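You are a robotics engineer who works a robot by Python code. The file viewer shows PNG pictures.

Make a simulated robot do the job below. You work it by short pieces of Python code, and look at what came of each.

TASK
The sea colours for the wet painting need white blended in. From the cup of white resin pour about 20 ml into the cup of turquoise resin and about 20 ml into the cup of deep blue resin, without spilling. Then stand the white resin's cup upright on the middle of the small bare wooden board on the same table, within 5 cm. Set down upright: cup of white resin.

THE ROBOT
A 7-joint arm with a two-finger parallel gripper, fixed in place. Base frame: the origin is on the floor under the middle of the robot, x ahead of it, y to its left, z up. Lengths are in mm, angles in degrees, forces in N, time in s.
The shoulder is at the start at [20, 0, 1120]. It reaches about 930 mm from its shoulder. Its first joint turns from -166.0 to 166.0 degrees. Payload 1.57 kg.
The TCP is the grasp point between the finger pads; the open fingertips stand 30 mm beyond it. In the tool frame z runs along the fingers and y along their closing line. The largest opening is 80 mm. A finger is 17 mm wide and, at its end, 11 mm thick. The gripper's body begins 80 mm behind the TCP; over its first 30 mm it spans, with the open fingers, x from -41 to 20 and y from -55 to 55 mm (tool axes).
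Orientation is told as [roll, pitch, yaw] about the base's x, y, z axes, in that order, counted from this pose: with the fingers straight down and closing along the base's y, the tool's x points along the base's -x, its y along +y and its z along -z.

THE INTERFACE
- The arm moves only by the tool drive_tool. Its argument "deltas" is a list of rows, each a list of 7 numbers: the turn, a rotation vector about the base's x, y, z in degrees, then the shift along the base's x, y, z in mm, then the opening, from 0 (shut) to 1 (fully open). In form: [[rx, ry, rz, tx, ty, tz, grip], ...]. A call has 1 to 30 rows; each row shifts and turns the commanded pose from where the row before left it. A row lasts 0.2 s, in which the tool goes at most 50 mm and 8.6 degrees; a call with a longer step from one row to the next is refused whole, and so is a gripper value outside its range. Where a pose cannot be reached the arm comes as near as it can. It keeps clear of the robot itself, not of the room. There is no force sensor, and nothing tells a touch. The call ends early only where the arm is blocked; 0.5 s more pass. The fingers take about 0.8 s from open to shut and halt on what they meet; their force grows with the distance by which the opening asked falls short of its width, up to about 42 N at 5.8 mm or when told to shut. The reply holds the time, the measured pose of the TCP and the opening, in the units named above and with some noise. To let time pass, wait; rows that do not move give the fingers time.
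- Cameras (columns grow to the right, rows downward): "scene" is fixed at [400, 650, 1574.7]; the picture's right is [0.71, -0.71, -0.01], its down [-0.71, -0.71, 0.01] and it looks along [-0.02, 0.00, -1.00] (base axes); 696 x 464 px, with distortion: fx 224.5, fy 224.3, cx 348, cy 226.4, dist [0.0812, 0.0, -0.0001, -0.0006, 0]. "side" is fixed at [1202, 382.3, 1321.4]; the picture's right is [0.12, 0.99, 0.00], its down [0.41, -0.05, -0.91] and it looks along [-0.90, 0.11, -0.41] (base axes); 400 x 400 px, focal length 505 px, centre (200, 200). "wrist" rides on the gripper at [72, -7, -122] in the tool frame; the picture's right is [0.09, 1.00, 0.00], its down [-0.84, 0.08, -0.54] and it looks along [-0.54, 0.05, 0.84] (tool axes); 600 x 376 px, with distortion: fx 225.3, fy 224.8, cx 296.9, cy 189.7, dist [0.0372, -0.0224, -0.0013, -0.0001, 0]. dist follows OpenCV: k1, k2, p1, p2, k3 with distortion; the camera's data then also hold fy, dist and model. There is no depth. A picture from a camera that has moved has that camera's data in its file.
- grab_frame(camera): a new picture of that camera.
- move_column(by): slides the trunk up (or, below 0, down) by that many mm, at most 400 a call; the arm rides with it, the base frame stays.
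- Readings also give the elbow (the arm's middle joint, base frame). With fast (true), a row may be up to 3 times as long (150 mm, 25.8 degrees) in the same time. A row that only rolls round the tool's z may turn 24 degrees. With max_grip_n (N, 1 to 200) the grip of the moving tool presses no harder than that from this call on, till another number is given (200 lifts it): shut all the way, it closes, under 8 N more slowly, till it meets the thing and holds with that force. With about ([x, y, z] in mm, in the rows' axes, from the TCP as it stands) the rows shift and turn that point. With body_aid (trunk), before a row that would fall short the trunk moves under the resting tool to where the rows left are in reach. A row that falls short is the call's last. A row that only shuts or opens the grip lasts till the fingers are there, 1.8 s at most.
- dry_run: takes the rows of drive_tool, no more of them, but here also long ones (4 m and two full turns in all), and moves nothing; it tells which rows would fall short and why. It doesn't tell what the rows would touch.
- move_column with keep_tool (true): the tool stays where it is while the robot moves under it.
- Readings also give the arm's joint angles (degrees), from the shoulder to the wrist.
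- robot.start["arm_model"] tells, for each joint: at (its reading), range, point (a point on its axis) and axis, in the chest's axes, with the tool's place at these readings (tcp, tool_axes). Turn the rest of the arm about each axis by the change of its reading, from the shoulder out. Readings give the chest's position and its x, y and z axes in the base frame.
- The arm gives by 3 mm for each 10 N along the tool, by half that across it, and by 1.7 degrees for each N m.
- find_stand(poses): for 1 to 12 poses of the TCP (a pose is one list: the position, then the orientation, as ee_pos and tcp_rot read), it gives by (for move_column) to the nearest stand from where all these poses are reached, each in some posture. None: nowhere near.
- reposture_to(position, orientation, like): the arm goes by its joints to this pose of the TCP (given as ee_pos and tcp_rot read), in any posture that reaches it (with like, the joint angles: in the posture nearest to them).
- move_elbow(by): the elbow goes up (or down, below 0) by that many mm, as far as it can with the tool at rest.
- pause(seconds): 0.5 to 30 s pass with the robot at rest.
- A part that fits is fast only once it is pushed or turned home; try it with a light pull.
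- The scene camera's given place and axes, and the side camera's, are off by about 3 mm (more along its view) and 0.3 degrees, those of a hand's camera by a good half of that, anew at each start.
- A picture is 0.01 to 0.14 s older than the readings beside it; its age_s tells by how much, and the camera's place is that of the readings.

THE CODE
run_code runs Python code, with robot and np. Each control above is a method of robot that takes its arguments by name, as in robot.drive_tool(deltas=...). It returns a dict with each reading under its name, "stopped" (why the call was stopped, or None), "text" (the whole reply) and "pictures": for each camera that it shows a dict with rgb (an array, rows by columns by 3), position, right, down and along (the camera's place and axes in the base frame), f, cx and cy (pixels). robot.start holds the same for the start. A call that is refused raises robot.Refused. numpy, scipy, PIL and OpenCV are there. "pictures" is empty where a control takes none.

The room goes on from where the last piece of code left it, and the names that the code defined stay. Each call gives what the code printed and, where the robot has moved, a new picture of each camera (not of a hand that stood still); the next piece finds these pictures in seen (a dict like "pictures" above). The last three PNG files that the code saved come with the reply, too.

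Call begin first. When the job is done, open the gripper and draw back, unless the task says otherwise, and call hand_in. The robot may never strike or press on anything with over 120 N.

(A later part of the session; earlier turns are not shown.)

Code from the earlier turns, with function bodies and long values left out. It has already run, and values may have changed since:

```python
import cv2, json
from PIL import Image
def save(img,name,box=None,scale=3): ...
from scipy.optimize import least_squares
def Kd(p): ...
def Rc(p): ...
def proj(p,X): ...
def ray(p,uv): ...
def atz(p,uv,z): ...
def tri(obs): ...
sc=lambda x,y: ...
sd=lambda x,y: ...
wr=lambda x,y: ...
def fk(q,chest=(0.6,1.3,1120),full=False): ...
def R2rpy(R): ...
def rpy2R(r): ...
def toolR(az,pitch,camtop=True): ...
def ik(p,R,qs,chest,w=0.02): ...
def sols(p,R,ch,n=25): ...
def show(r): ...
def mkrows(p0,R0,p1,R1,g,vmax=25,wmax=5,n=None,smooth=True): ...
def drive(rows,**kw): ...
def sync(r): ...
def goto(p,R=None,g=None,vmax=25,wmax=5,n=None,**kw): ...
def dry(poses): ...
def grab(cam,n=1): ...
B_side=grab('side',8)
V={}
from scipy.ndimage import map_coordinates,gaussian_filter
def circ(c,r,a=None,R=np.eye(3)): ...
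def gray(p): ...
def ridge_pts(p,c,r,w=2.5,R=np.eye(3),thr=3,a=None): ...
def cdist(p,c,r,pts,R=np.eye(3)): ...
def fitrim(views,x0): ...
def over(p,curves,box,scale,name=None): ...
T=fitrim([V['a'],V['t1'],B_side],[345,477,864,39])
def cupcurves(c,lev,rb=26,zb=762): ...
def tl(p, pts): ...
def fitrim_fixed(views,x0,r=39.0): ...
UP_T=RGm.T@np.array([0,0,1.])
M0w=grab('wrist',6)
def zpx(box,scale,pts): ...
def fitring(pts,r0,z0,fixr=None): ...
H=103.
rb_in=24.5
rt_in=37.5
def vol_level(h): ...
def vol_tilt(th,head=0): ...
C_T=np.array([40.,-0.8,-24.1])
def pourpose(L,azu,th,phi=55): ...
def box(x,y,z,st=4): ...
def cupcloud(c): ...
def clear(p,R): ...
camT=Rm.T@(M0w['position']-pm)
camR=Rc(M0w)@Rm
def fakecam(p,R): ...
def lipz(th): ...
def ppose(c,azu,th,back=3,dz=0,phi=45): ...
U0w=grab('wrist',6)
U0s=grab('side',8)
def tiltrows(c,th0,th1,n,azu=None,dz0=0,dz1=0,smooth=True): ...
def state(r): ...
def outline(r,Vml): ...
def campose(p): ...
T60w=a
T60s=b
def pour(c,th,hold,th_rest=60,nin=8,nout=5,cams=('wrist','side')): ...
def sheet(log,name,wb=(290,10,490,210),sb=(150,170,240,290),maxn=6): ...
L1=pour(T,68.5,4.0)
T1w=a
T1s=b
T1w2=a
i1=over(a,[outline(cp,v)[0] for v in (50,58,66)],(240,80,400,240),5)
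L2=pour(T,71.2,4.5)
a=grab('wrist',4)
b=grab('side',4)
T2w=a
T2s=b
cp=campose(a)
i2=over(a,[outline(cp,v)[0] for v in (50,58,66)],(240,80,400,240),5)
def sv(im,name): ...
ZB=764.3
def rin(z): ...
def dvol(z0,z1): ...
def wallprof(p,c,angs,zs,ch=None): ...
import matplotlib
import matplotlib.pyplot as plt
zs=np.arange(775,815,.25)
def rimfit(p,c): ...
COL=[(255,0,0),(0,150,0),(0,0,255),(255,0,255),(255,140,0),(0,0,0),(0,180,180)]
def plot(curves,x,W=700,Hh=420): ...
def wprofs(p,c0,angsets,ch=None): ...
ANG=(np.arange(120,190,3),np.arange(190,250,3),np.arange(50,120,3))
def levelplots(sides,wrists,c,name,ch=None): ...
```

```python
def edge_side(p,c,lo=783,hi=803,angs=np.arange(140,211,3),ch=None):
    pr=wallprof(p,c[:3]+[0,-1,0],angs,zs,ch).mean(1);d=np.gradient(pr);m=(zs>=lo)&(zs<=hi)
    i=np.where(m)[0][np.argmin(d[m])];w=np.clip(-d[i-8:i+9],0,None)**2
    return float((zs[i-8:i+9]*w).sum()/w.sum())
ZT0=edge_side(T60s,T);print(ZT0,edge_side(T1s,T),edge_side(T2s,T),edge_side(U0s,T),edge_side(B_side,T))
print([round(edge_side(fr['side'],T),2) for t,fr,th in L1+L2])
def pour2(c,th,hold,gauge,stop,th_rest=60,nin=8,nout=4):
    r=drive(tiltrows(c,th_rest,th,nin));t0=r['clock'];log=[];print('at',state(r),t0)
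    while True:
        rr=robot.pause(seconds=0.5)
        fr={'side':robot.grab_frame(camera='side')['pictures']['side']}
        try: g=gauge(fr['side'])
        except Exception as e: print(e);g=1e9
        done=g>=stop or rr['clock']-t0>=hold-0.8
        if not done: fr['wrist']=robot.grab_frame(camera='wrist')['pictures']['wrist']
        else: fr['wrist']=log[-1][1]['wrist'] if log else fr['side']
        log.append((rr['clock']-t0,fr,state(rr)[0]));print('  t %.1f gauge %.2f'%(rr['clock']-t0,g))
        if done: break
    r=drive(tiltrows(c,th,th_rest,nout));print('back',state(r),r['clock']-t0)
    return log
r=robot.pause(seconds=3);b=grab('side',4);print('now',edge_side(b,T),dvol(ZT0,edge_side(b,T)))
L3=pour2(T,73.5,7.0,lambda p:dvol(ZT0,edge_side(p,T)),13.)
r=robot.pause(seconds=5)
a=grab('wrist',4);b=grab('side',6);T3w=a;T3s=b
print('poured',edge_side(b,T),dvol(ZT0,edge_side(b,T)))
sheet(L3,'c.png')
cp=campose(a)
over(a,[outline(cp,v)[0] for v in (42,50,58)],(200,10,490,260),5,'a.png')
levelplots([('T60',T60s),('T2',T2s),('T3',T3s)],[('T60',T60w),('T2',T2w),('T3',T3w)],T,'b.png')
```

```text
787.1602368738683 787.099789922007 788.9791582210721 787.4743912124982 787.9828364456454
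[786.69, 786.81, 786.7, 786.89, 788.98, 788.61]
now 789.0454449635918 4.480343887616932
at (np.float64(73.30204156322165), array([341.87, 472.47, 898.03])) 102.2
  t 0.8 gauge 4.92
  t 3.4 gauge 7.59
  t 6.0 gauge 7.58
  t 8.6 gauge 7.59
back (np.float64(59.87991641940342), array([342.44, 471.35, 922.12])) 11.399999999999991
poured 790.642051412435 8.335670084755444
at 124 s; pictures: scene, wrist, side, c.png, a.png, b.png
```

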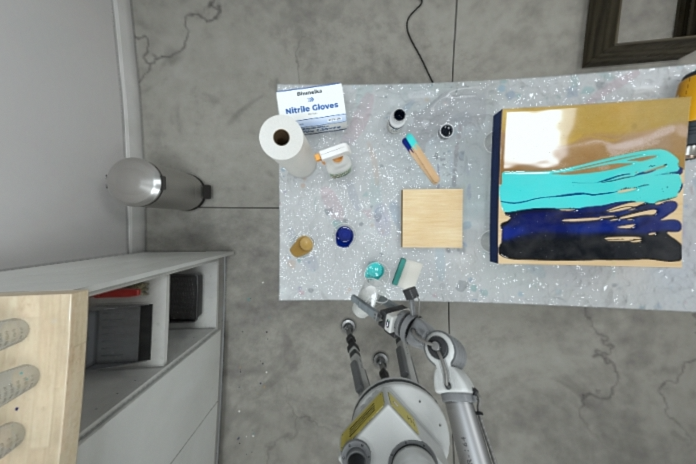

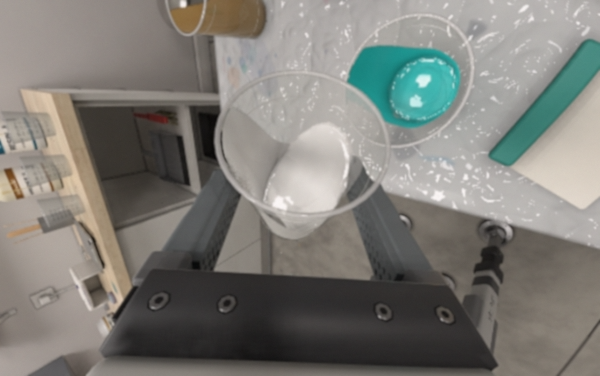

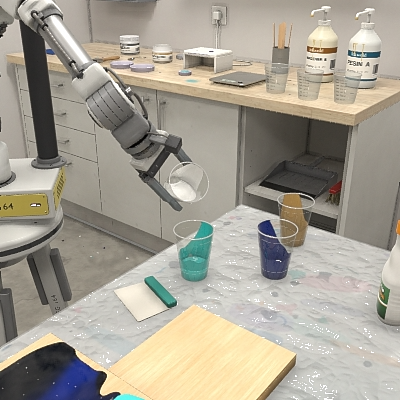

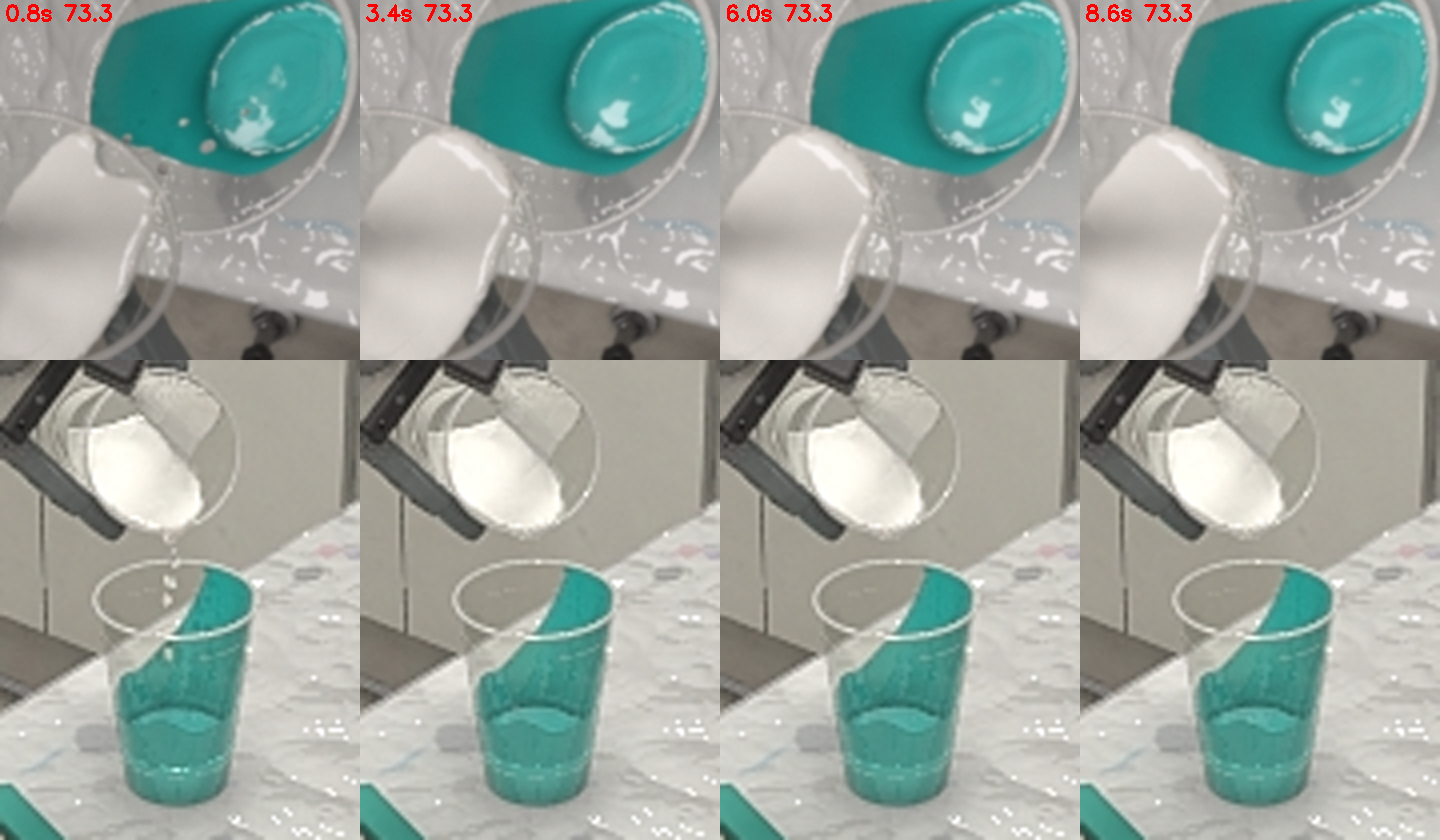

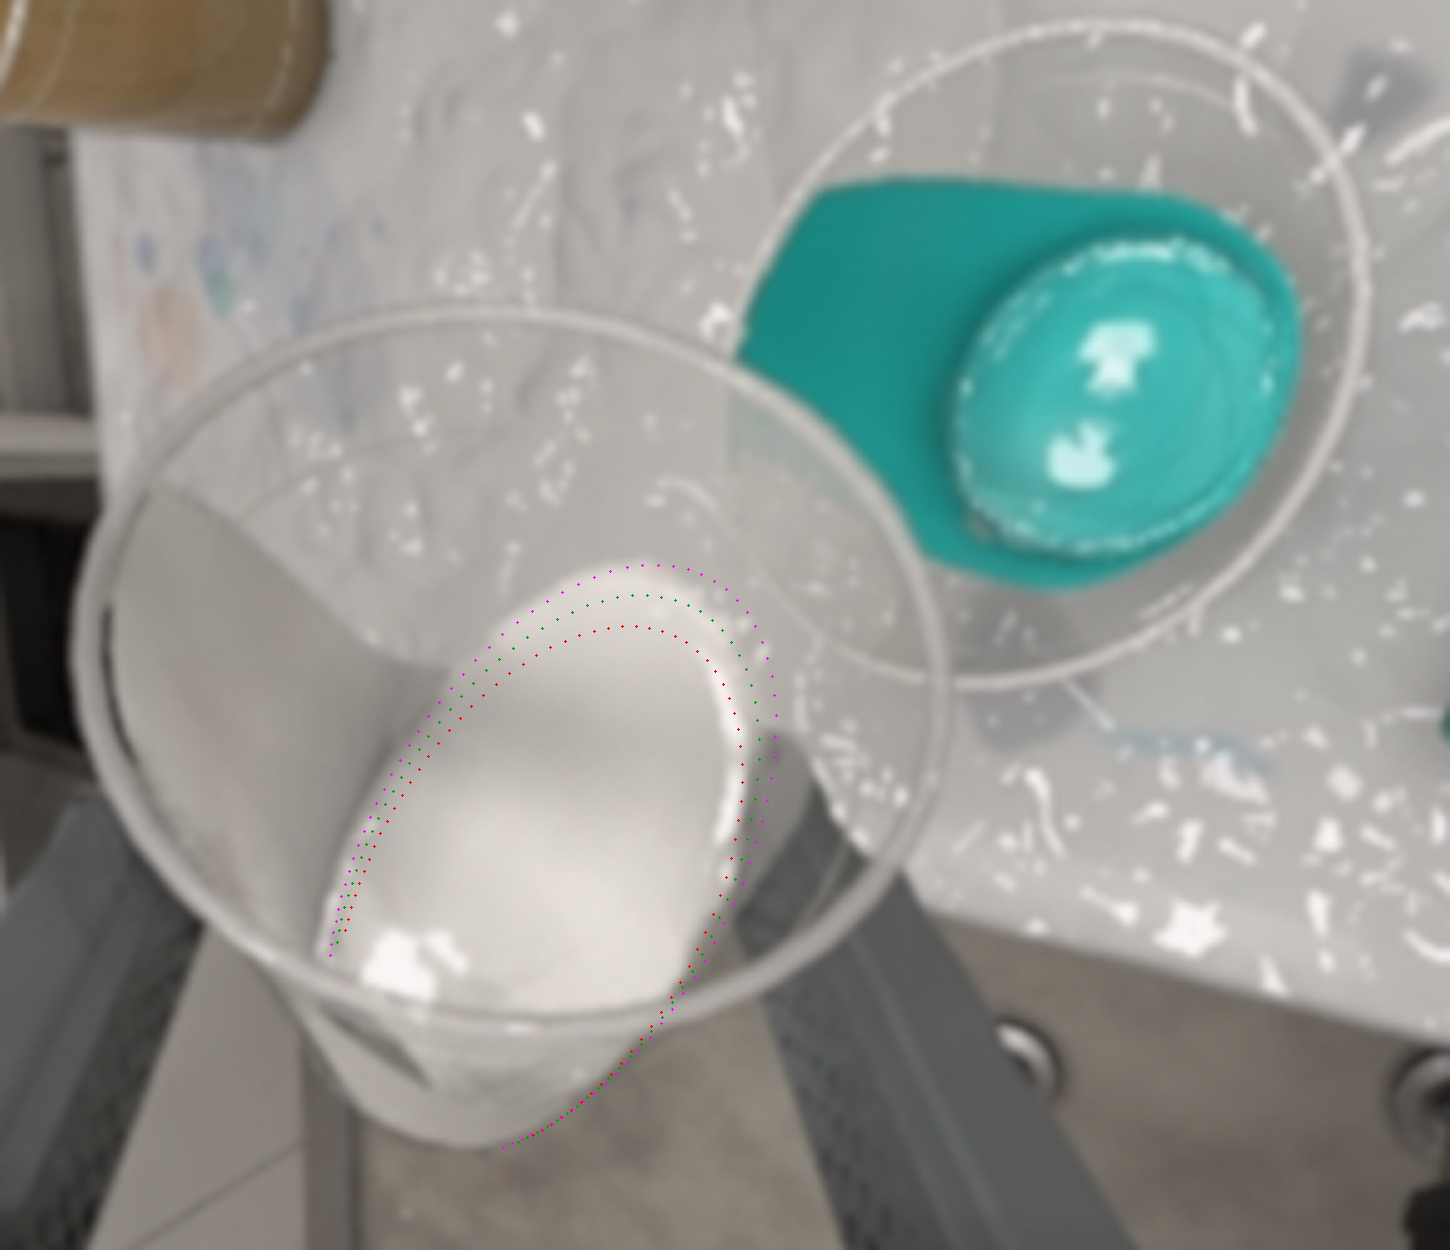

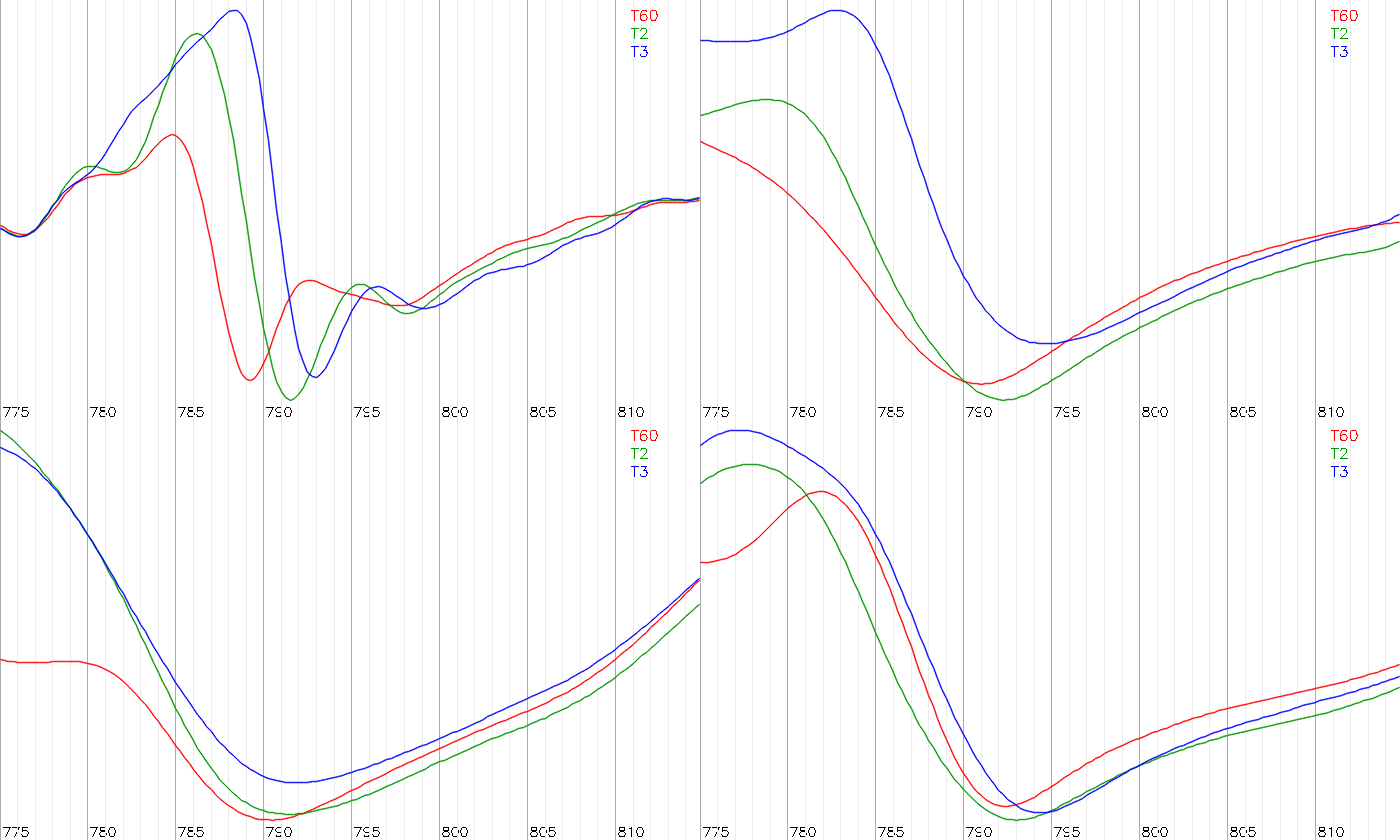

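```python
r=drive(tiltrows(T,60,0,22,dz0=0,dz1=20));show(r)
r=robot.pause(seconds=4)
U1w_a=grab('wrist',3)
r=robot.pause(seconds=15)
U1w=grab('wrist',6);U1s=grab('side',8)
print('turq',edge_side(U1s,T),edge_side(U0s,T))
Image.fromarray(np.hstack([over(p,[],(235,130,365,250),5) for p in (U0w,U1w_a,U1w)])).save('a.png')
Image.fromarray(np.hstack([over(p,[],(150,120,230,290),7) for p in (U0s,U1s)])).save('b.png')
```

```text
t 132.3 pos [305.8, 461.2, 959.2] rot [-0.2, 58.4, -120.6] gap 64.8 q [-77.9, 17.0, -22.8, 129.8, -15.7, -25.2, -162.0] elb [60.1, 129.8, 1333.6] chest [0.6, -0.1, 1001.0] stopped None
turq 790.4456773768111 787.4743912124982
at 160 s; pictures: scene, wrist, side, a.png, b.png
```

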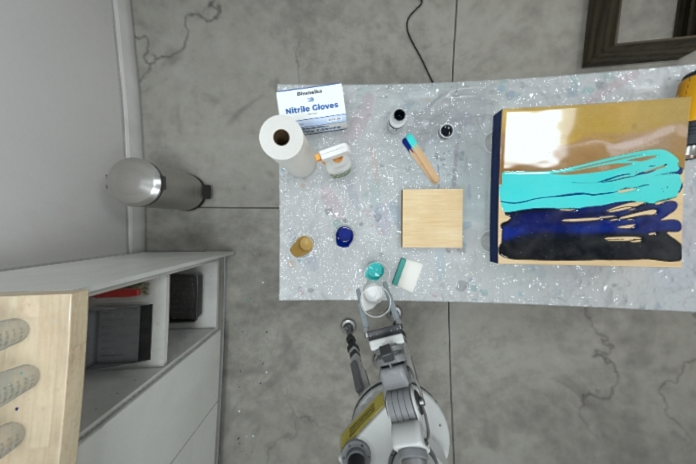

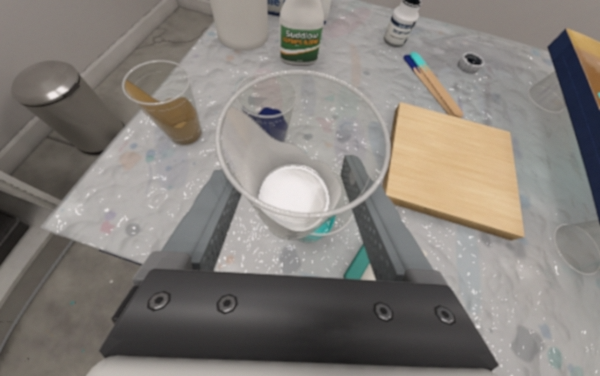

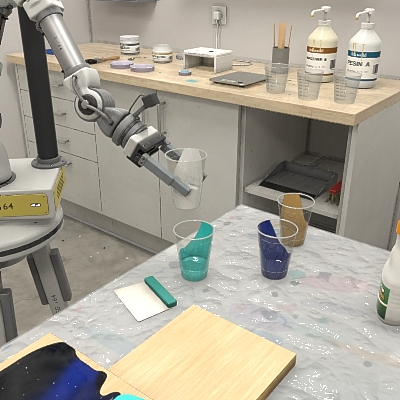

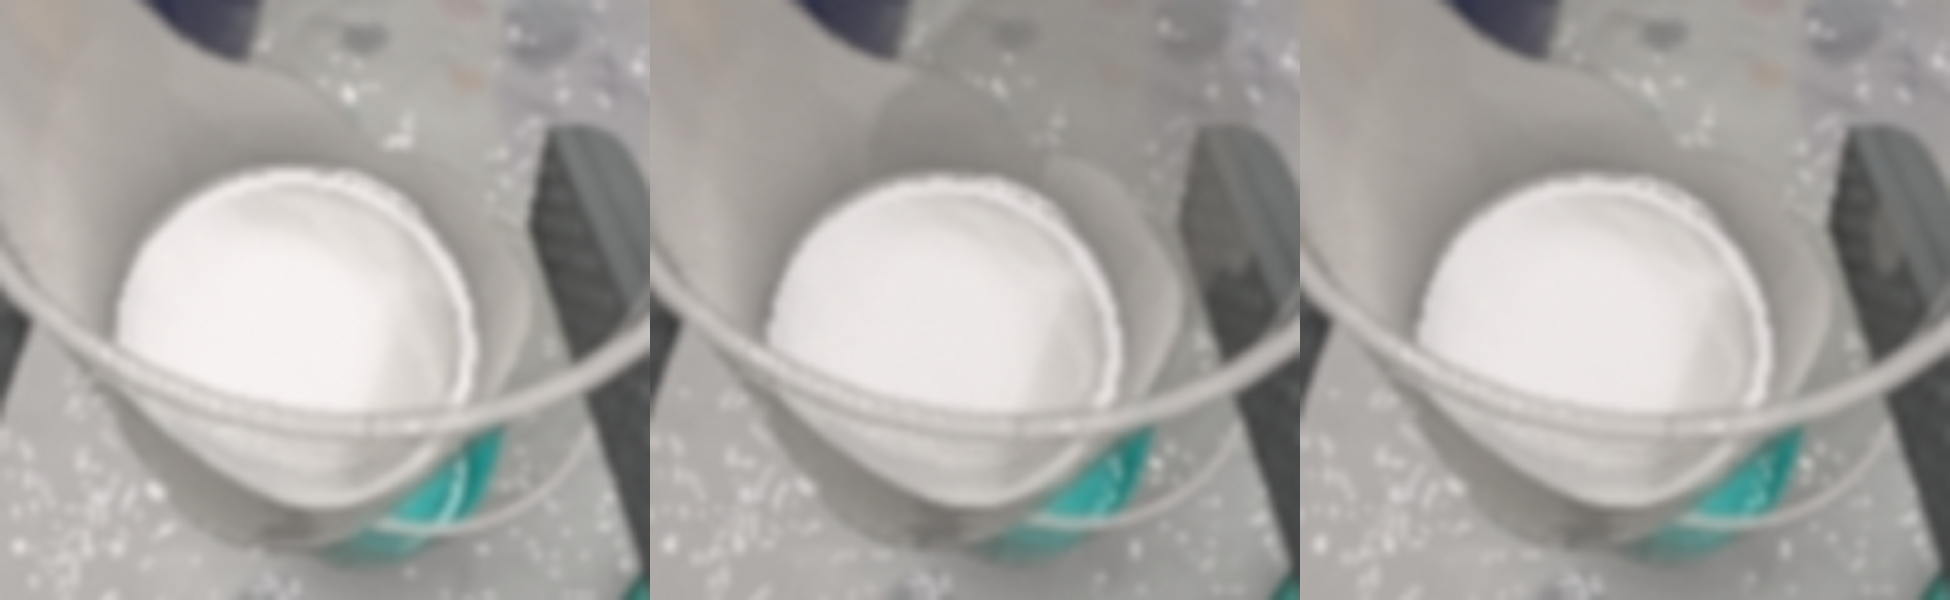

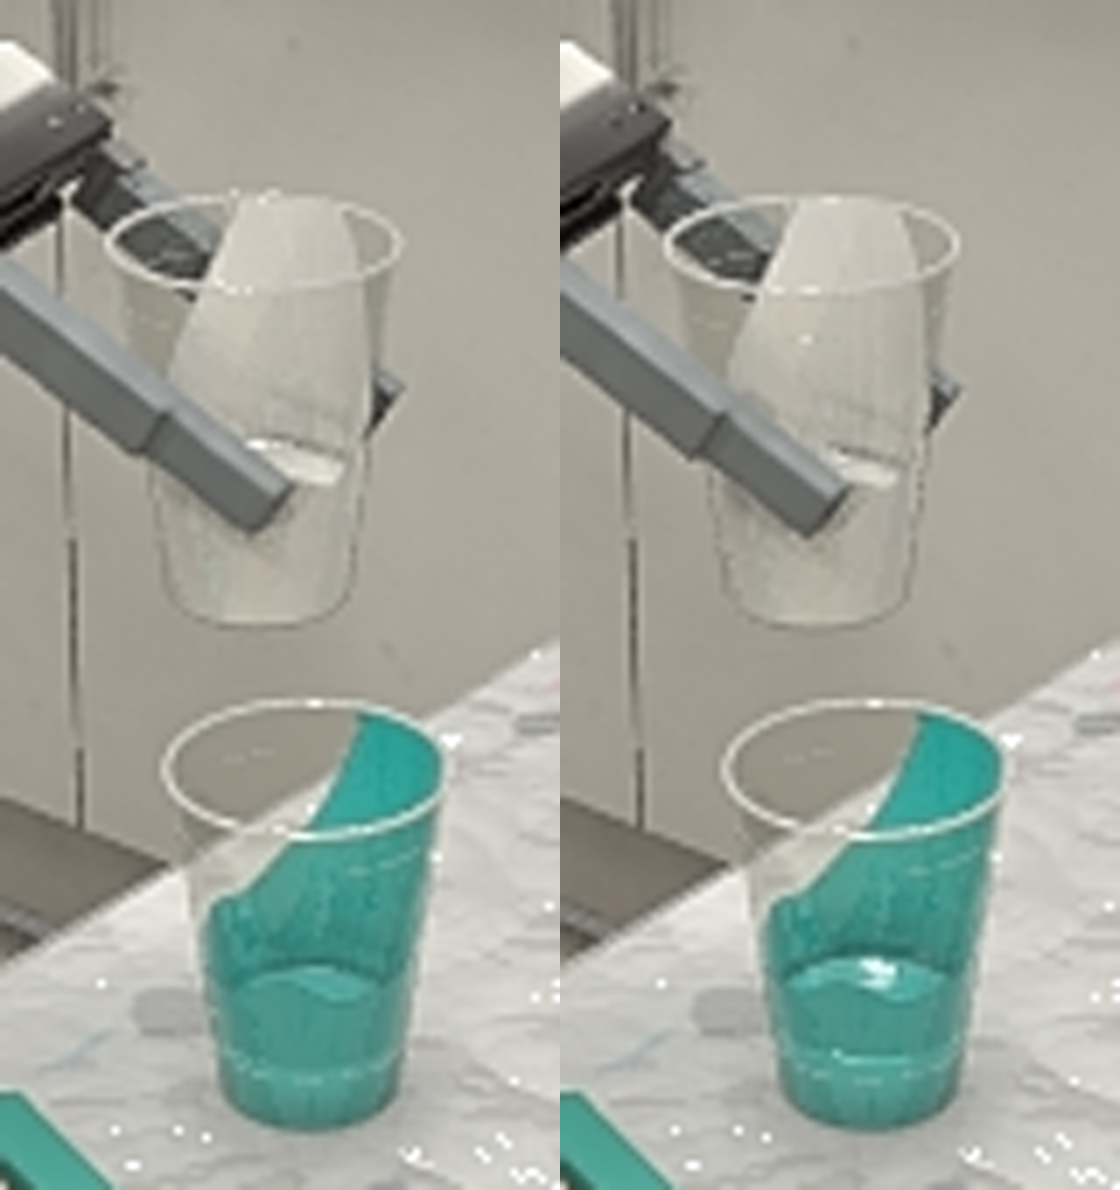

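```python
hs=np.arange(5,45,.25)
def toolcam(p):
    d=dict(p);d['position']=camT;d['right'],d['down'],d['along']=camR;return d
E_F=np.cross([0,1.,0],UP_T);E_F/=np.linalg.norm(E_F)
if E_F[2]<0:E_F=-E_F
E_R=np.array([0,1.,0])
def whiteprof(p,angs):
    d=toolcam(p);G=gray(p);a=np.radians(angs);out=[]
    for h in hs:
        r=rb_in+(rt_in-rb_in)*h/H
        X=C_T-UP_T*(H-h)+r*(np.outer(np.cos(a),E_F)+0.97*np.outer(np.sin(a),E_R))
        out.append(map_coordinates(G,proj(d,X).T[::-1],order=3).mean())
    return np.array(out)
def wedge(p,angs):
    pr=whiteprof(p,angs);d=np.gradient(pr);i=np.argmin(d[12:-12])+12;w=np.clip(-d[i-12:i+13],0,None)**2
    return float((hs[i-12:i+13]*w).sum()/w.sum())
AS=[np.arange(-80,-40,2),np.arange(-40,0,2),np.arange(0,40,2),np.arange(40,80,2)]
def wlevels(p): return np.array([wedge(p,a) for a in AS])
for n,p in (('U0',U0w),('U1a',U1w_a),('U1',U1w),('w8',V['w8']),('M0',M0w)): print(n,wlevels(p))
P=[plot([(n,whiteprof(p,a)) for n,p in (('U0',U0w),('U1a',U1w_a),('U1',U1w))],hs) for a in AS]
Image.fromarray(np.vstack([np.hstack(P[:2]),np.hstack(P[2:])])).save('a.png')
```

```text
U0 [30.71 31.89 32.45 29.37]
U1a [28.87 29.97 30.83 27.27]
U1 [28.83 29.94 30.7  27.3 ]
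w8 [32.96 32.53 33.39 31.07]
M0 [30.52 32.49 33.45 32.63]
at 160 s; pictures: a.png
```

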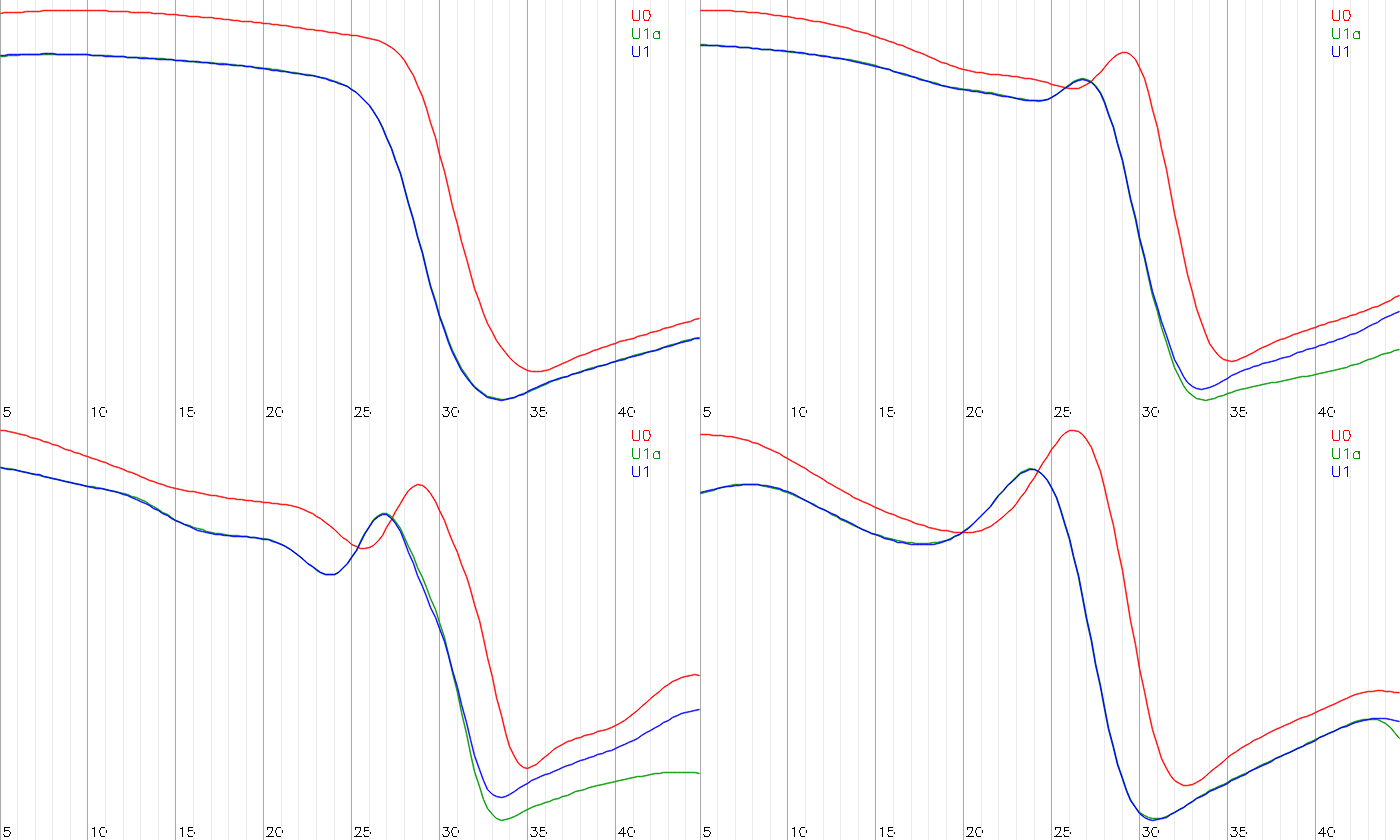

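```python
WL0=wlevels(U0w)
def wvol(p,ref=None):
    ref=WL0 if ref is None else ref
    l=wlevels(p);d=np.mean(ref-l);h0=np.mean(ref)
    return l,d,dvol(ZB+h0-d,ZB+h0)
def pour3(c,th,hold,th_rest=60,nin=10,nout=6):
    r=drive(tiltrows(c,th_rest,th,nin));t0=r['clock'];log=[];print('at',state(r),t0)
    while True:
        fr={cam:robot.grab_frame(camera=cam)['pictures'][cam] for cam in ('side','wrist')}
        rr=robot.pause(seconds=0.5)
        log.append((rr['clock']-t0,fr,state(rr)[0]))
        if rr['clock']-t0>=hold: break
    r=drive(tiltrows(c,th,th_rest,nout));print('back',state(r),r['clock']-t0)
    return log
def cycle(c,th,hold=5,**kw):
    r=drive(tiltrows(c,0,60,22,dz0=20,dz1=0))
    if r['stopped']: raise RuntimeError('stopped')
    log=pour3(c,th,hold,**kw)
    robot.pause(seconds=3)
    w60=grab('wrist',2);s60=grab('side',4)
    r=drive(tiltrows(c,60,0,22,dz0=0,dz1=20));show(r)
    robot.pause(seconds=4)
    return log,w60,s60,grab('wrist',5),grab('side',6)
L4,T4w,T4s,U2w,U2s=cycle(T,76.5)
print('white',wvol(U1w),wvol(U2w))
print('turq',edge_side(T4s,T),edge_side(U2s,T),dvol(ZT0,edge_side(T4s,T)))
sheet(L4,'c.png',wb=(280,0,500,220))
Image.fromarray(np.hstack([over(p,[],(150,120,230,290),7) for p in (U0s,U1s,U2s)])).save('b.png')
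fr=L4[-1][1];cp=campose(fr['wrist'])
i1=over(fr['wrist'],[outline(cp,v)[0] for v in (30,40,50)],(210,50,410,250),4);i2=over(fr['side'],[outline(cp,v)[0] for v in (30,40,50)],(150,160,230,240),10)
Image.fromarray(np.hstack([i1,i2])).save('a.png')
```

```text
at (np.float64(76.43591301488452), array([343.64, 473.35, 895.82])) 171.1
back (np.float64(59.69437615506139), array([343.28, 471.12, 923.21])) 7.099999999999994
t 189.4 pos [305.6, 461.5, 959.2] rot [-0.3, 58.4, -120.5] gap 64.8 q [-78.8, 17.0, -23.9, 129.8, -16.5, -25.3, -161.0] elb [59.1, 131.5, 1333.4] chest [0.6, -0.2, 1001.4] stopped None
white (array([28.83, 29.94, 30.7 , 27.3 ]), np.float64(1.9153047276748838), np.float64(4.820865350182933)) (array([25.52, 26.65, 27.43, 23.74]), np.float64(5.273121067437627), np.float64(13.075138493896155))
turq 794.450547327583 794.2386307913953 17.759964730487493
at 199 s; pictures: scene, wrist, side, c.png, b.png, a.png
```

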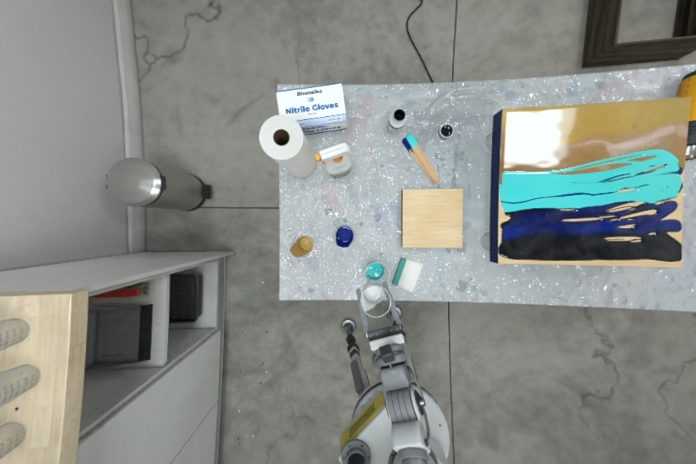

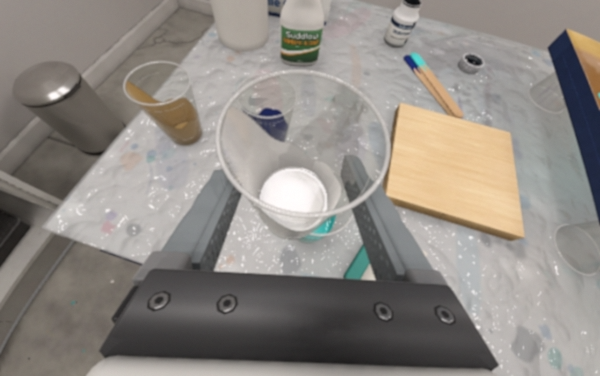

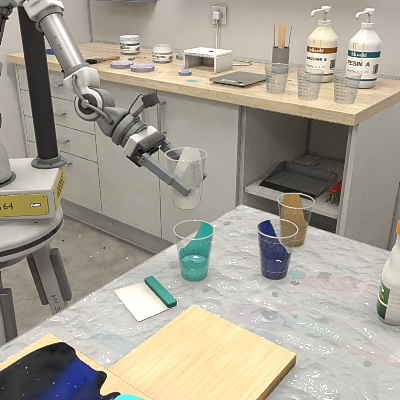

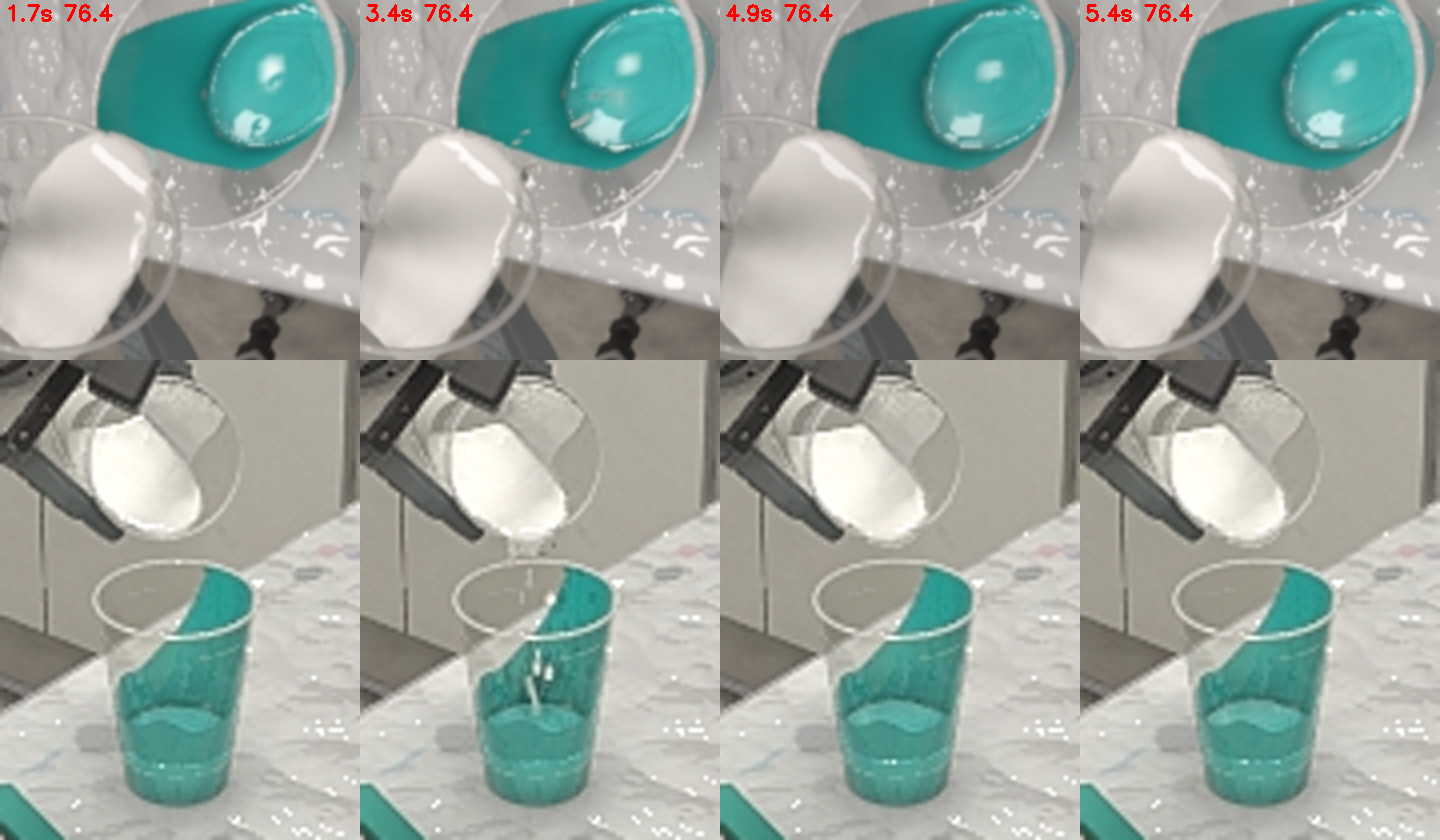

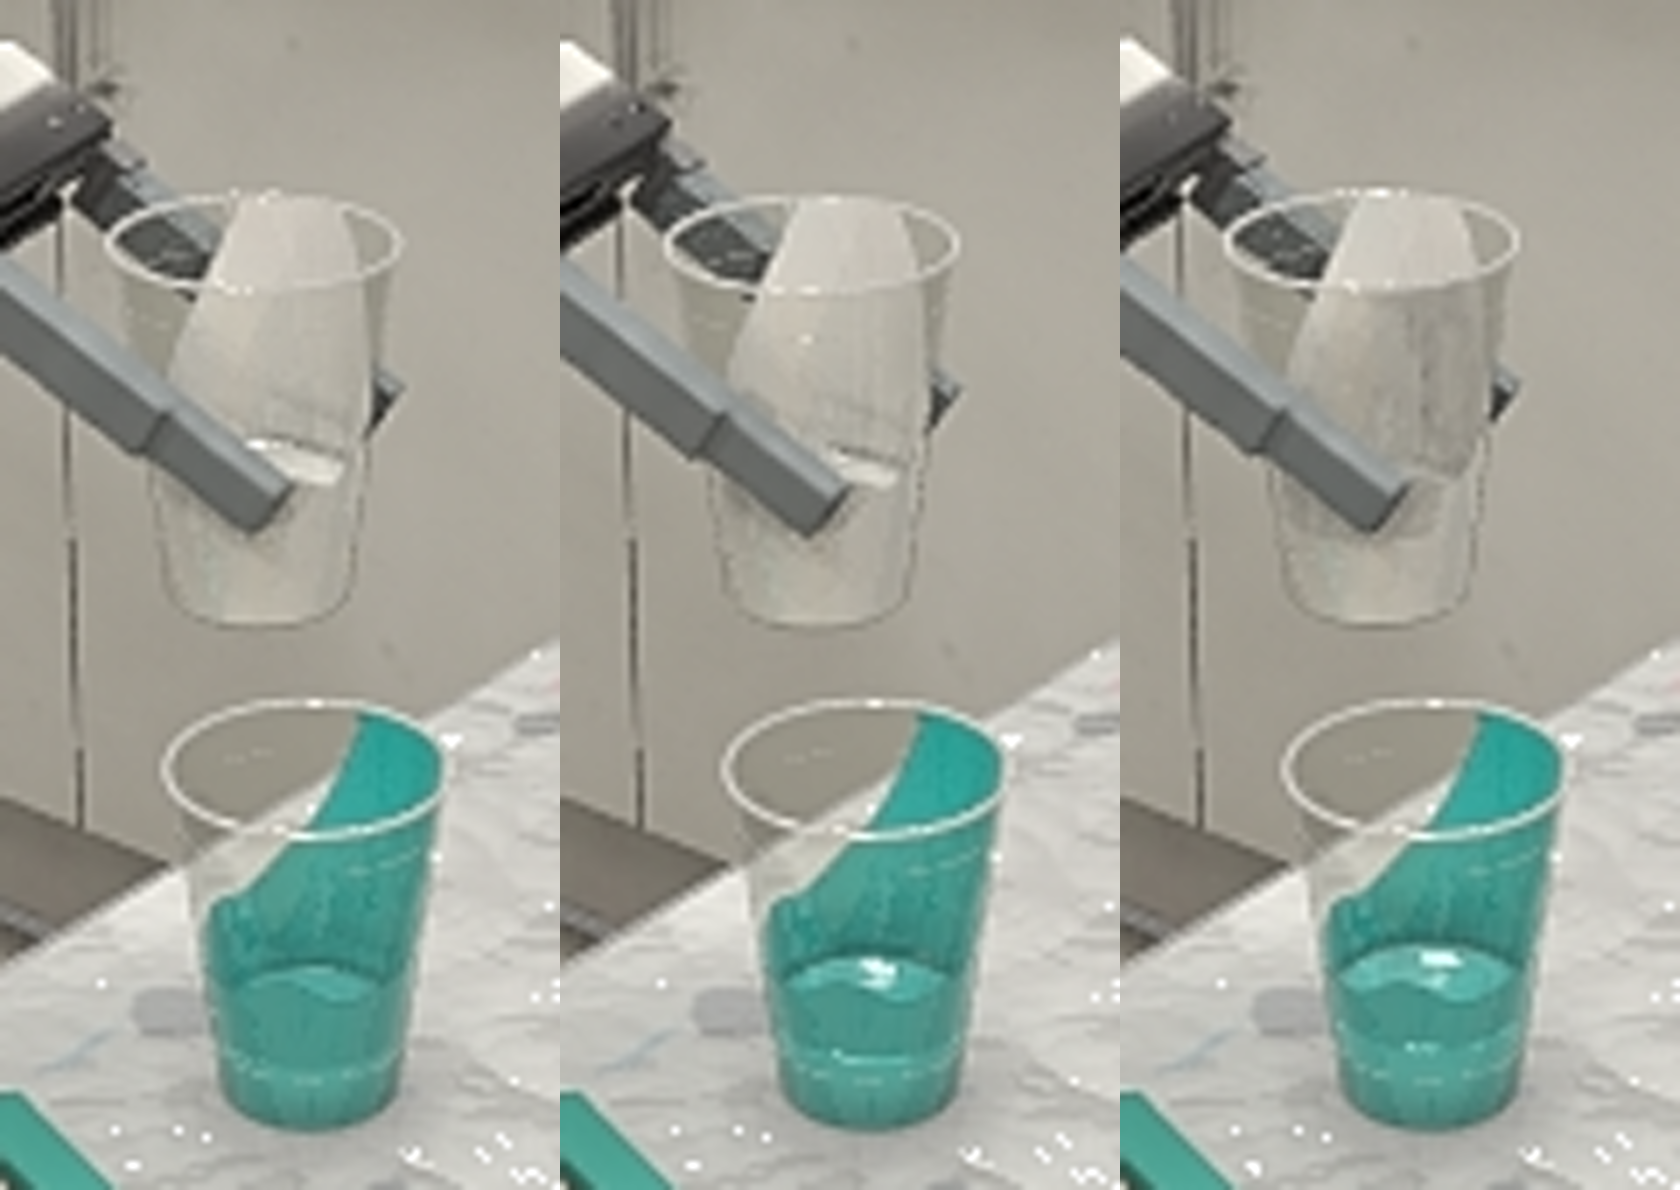

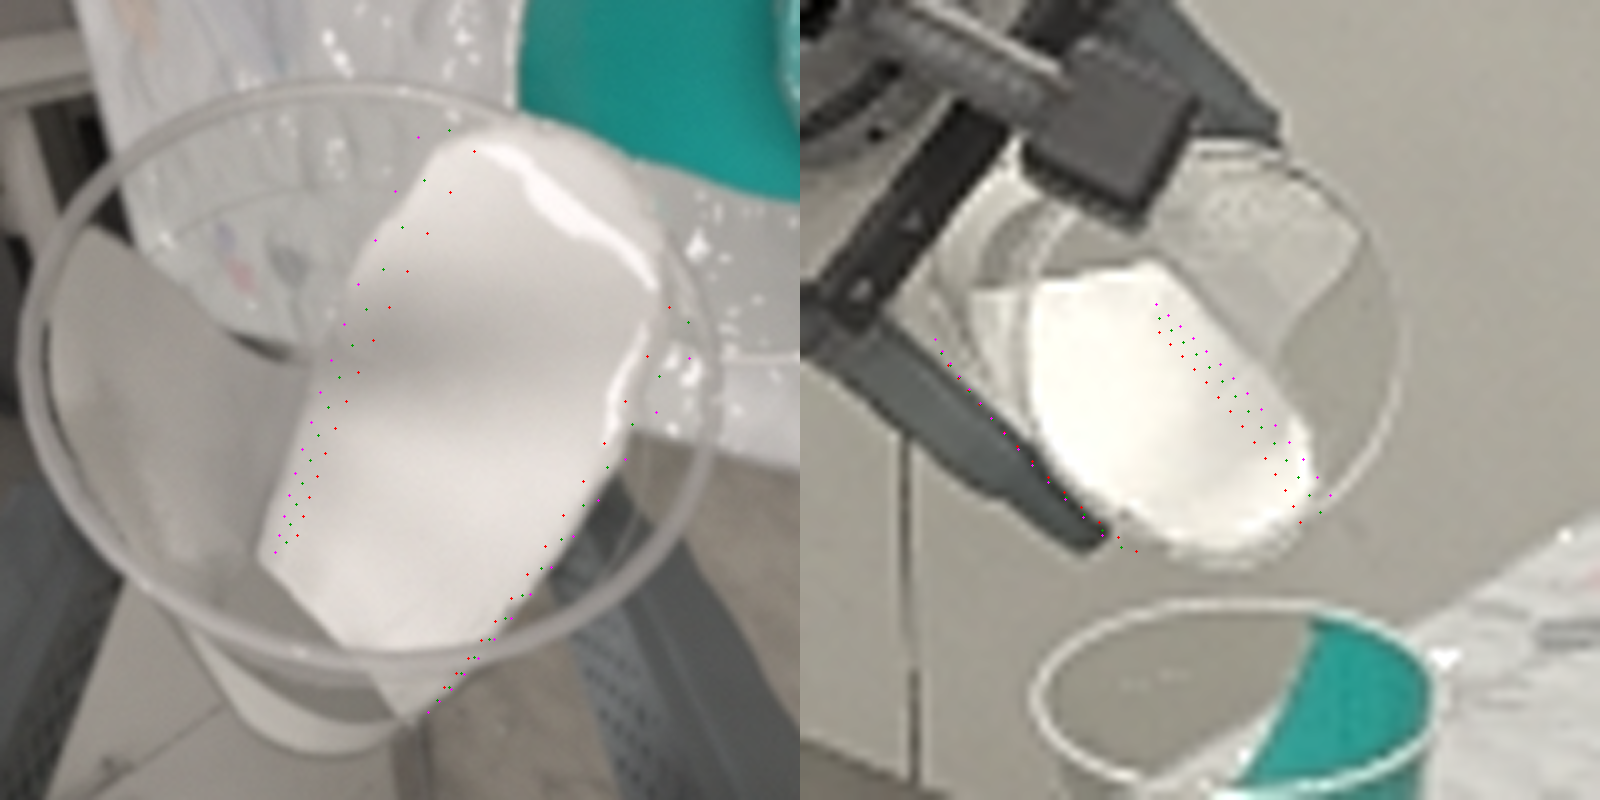

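```python
L5,T5w,T5s,U3w,U3s=cycle(T,78.6,hold=5.4)
print('white',wvol(U2w),wvol(U3w))
print('turq',edge_side(T5s,T),edge_side(U3s,T),dvol(ZT0,edge_side(T5s,T)))
sheet(L5,'c.png',wb=(280,0,500,220))
Image.fromarray(np.hstack([over(p,[],(150,120,230,290),7) for p in (U0s,U2s,U3s)])).save('b.png')
levelplots([('T60',T60s),('T3',T3s),('T4',T4s),('T5',T5s)],[('T60',T60w),('T3',T3w),('T4',T4w),('T5',T5w)],T,'a.png')
```

```text
at (np.float64(78.52937397852352), array([343.9 , 472.41, 894.85])) 210.0
back (np.float64(59.82430179896717), array([344.27, 473.39, 922.18])) 8.5
t 229.6 pos [308.1, 461.5, 958.3] rot [-0.1, 58.5, -120.2] gap 64.8 q [-77.3, 17.0, -22.5, 129.6, -16.4, -25.3, -161.7] elb [64.9, 128.8, 1337.5] chest [0.7, -0.2, 1001.3] stopped None
white (array([25.52, 26.65, 27.43, 23.74]), np.float64(5.273121067437627), np.float64(13.075138493896155)) (array([22.46, 23.66, 24.18, 20.21]), np.float64(8.480267918159232), np.float64(20.72727650658723))
turq 797.803675304237 798.0270704429298 26.32685359276825
at 234 s; pictures: scene, wrist, side, c.png, b.png, a.png
```

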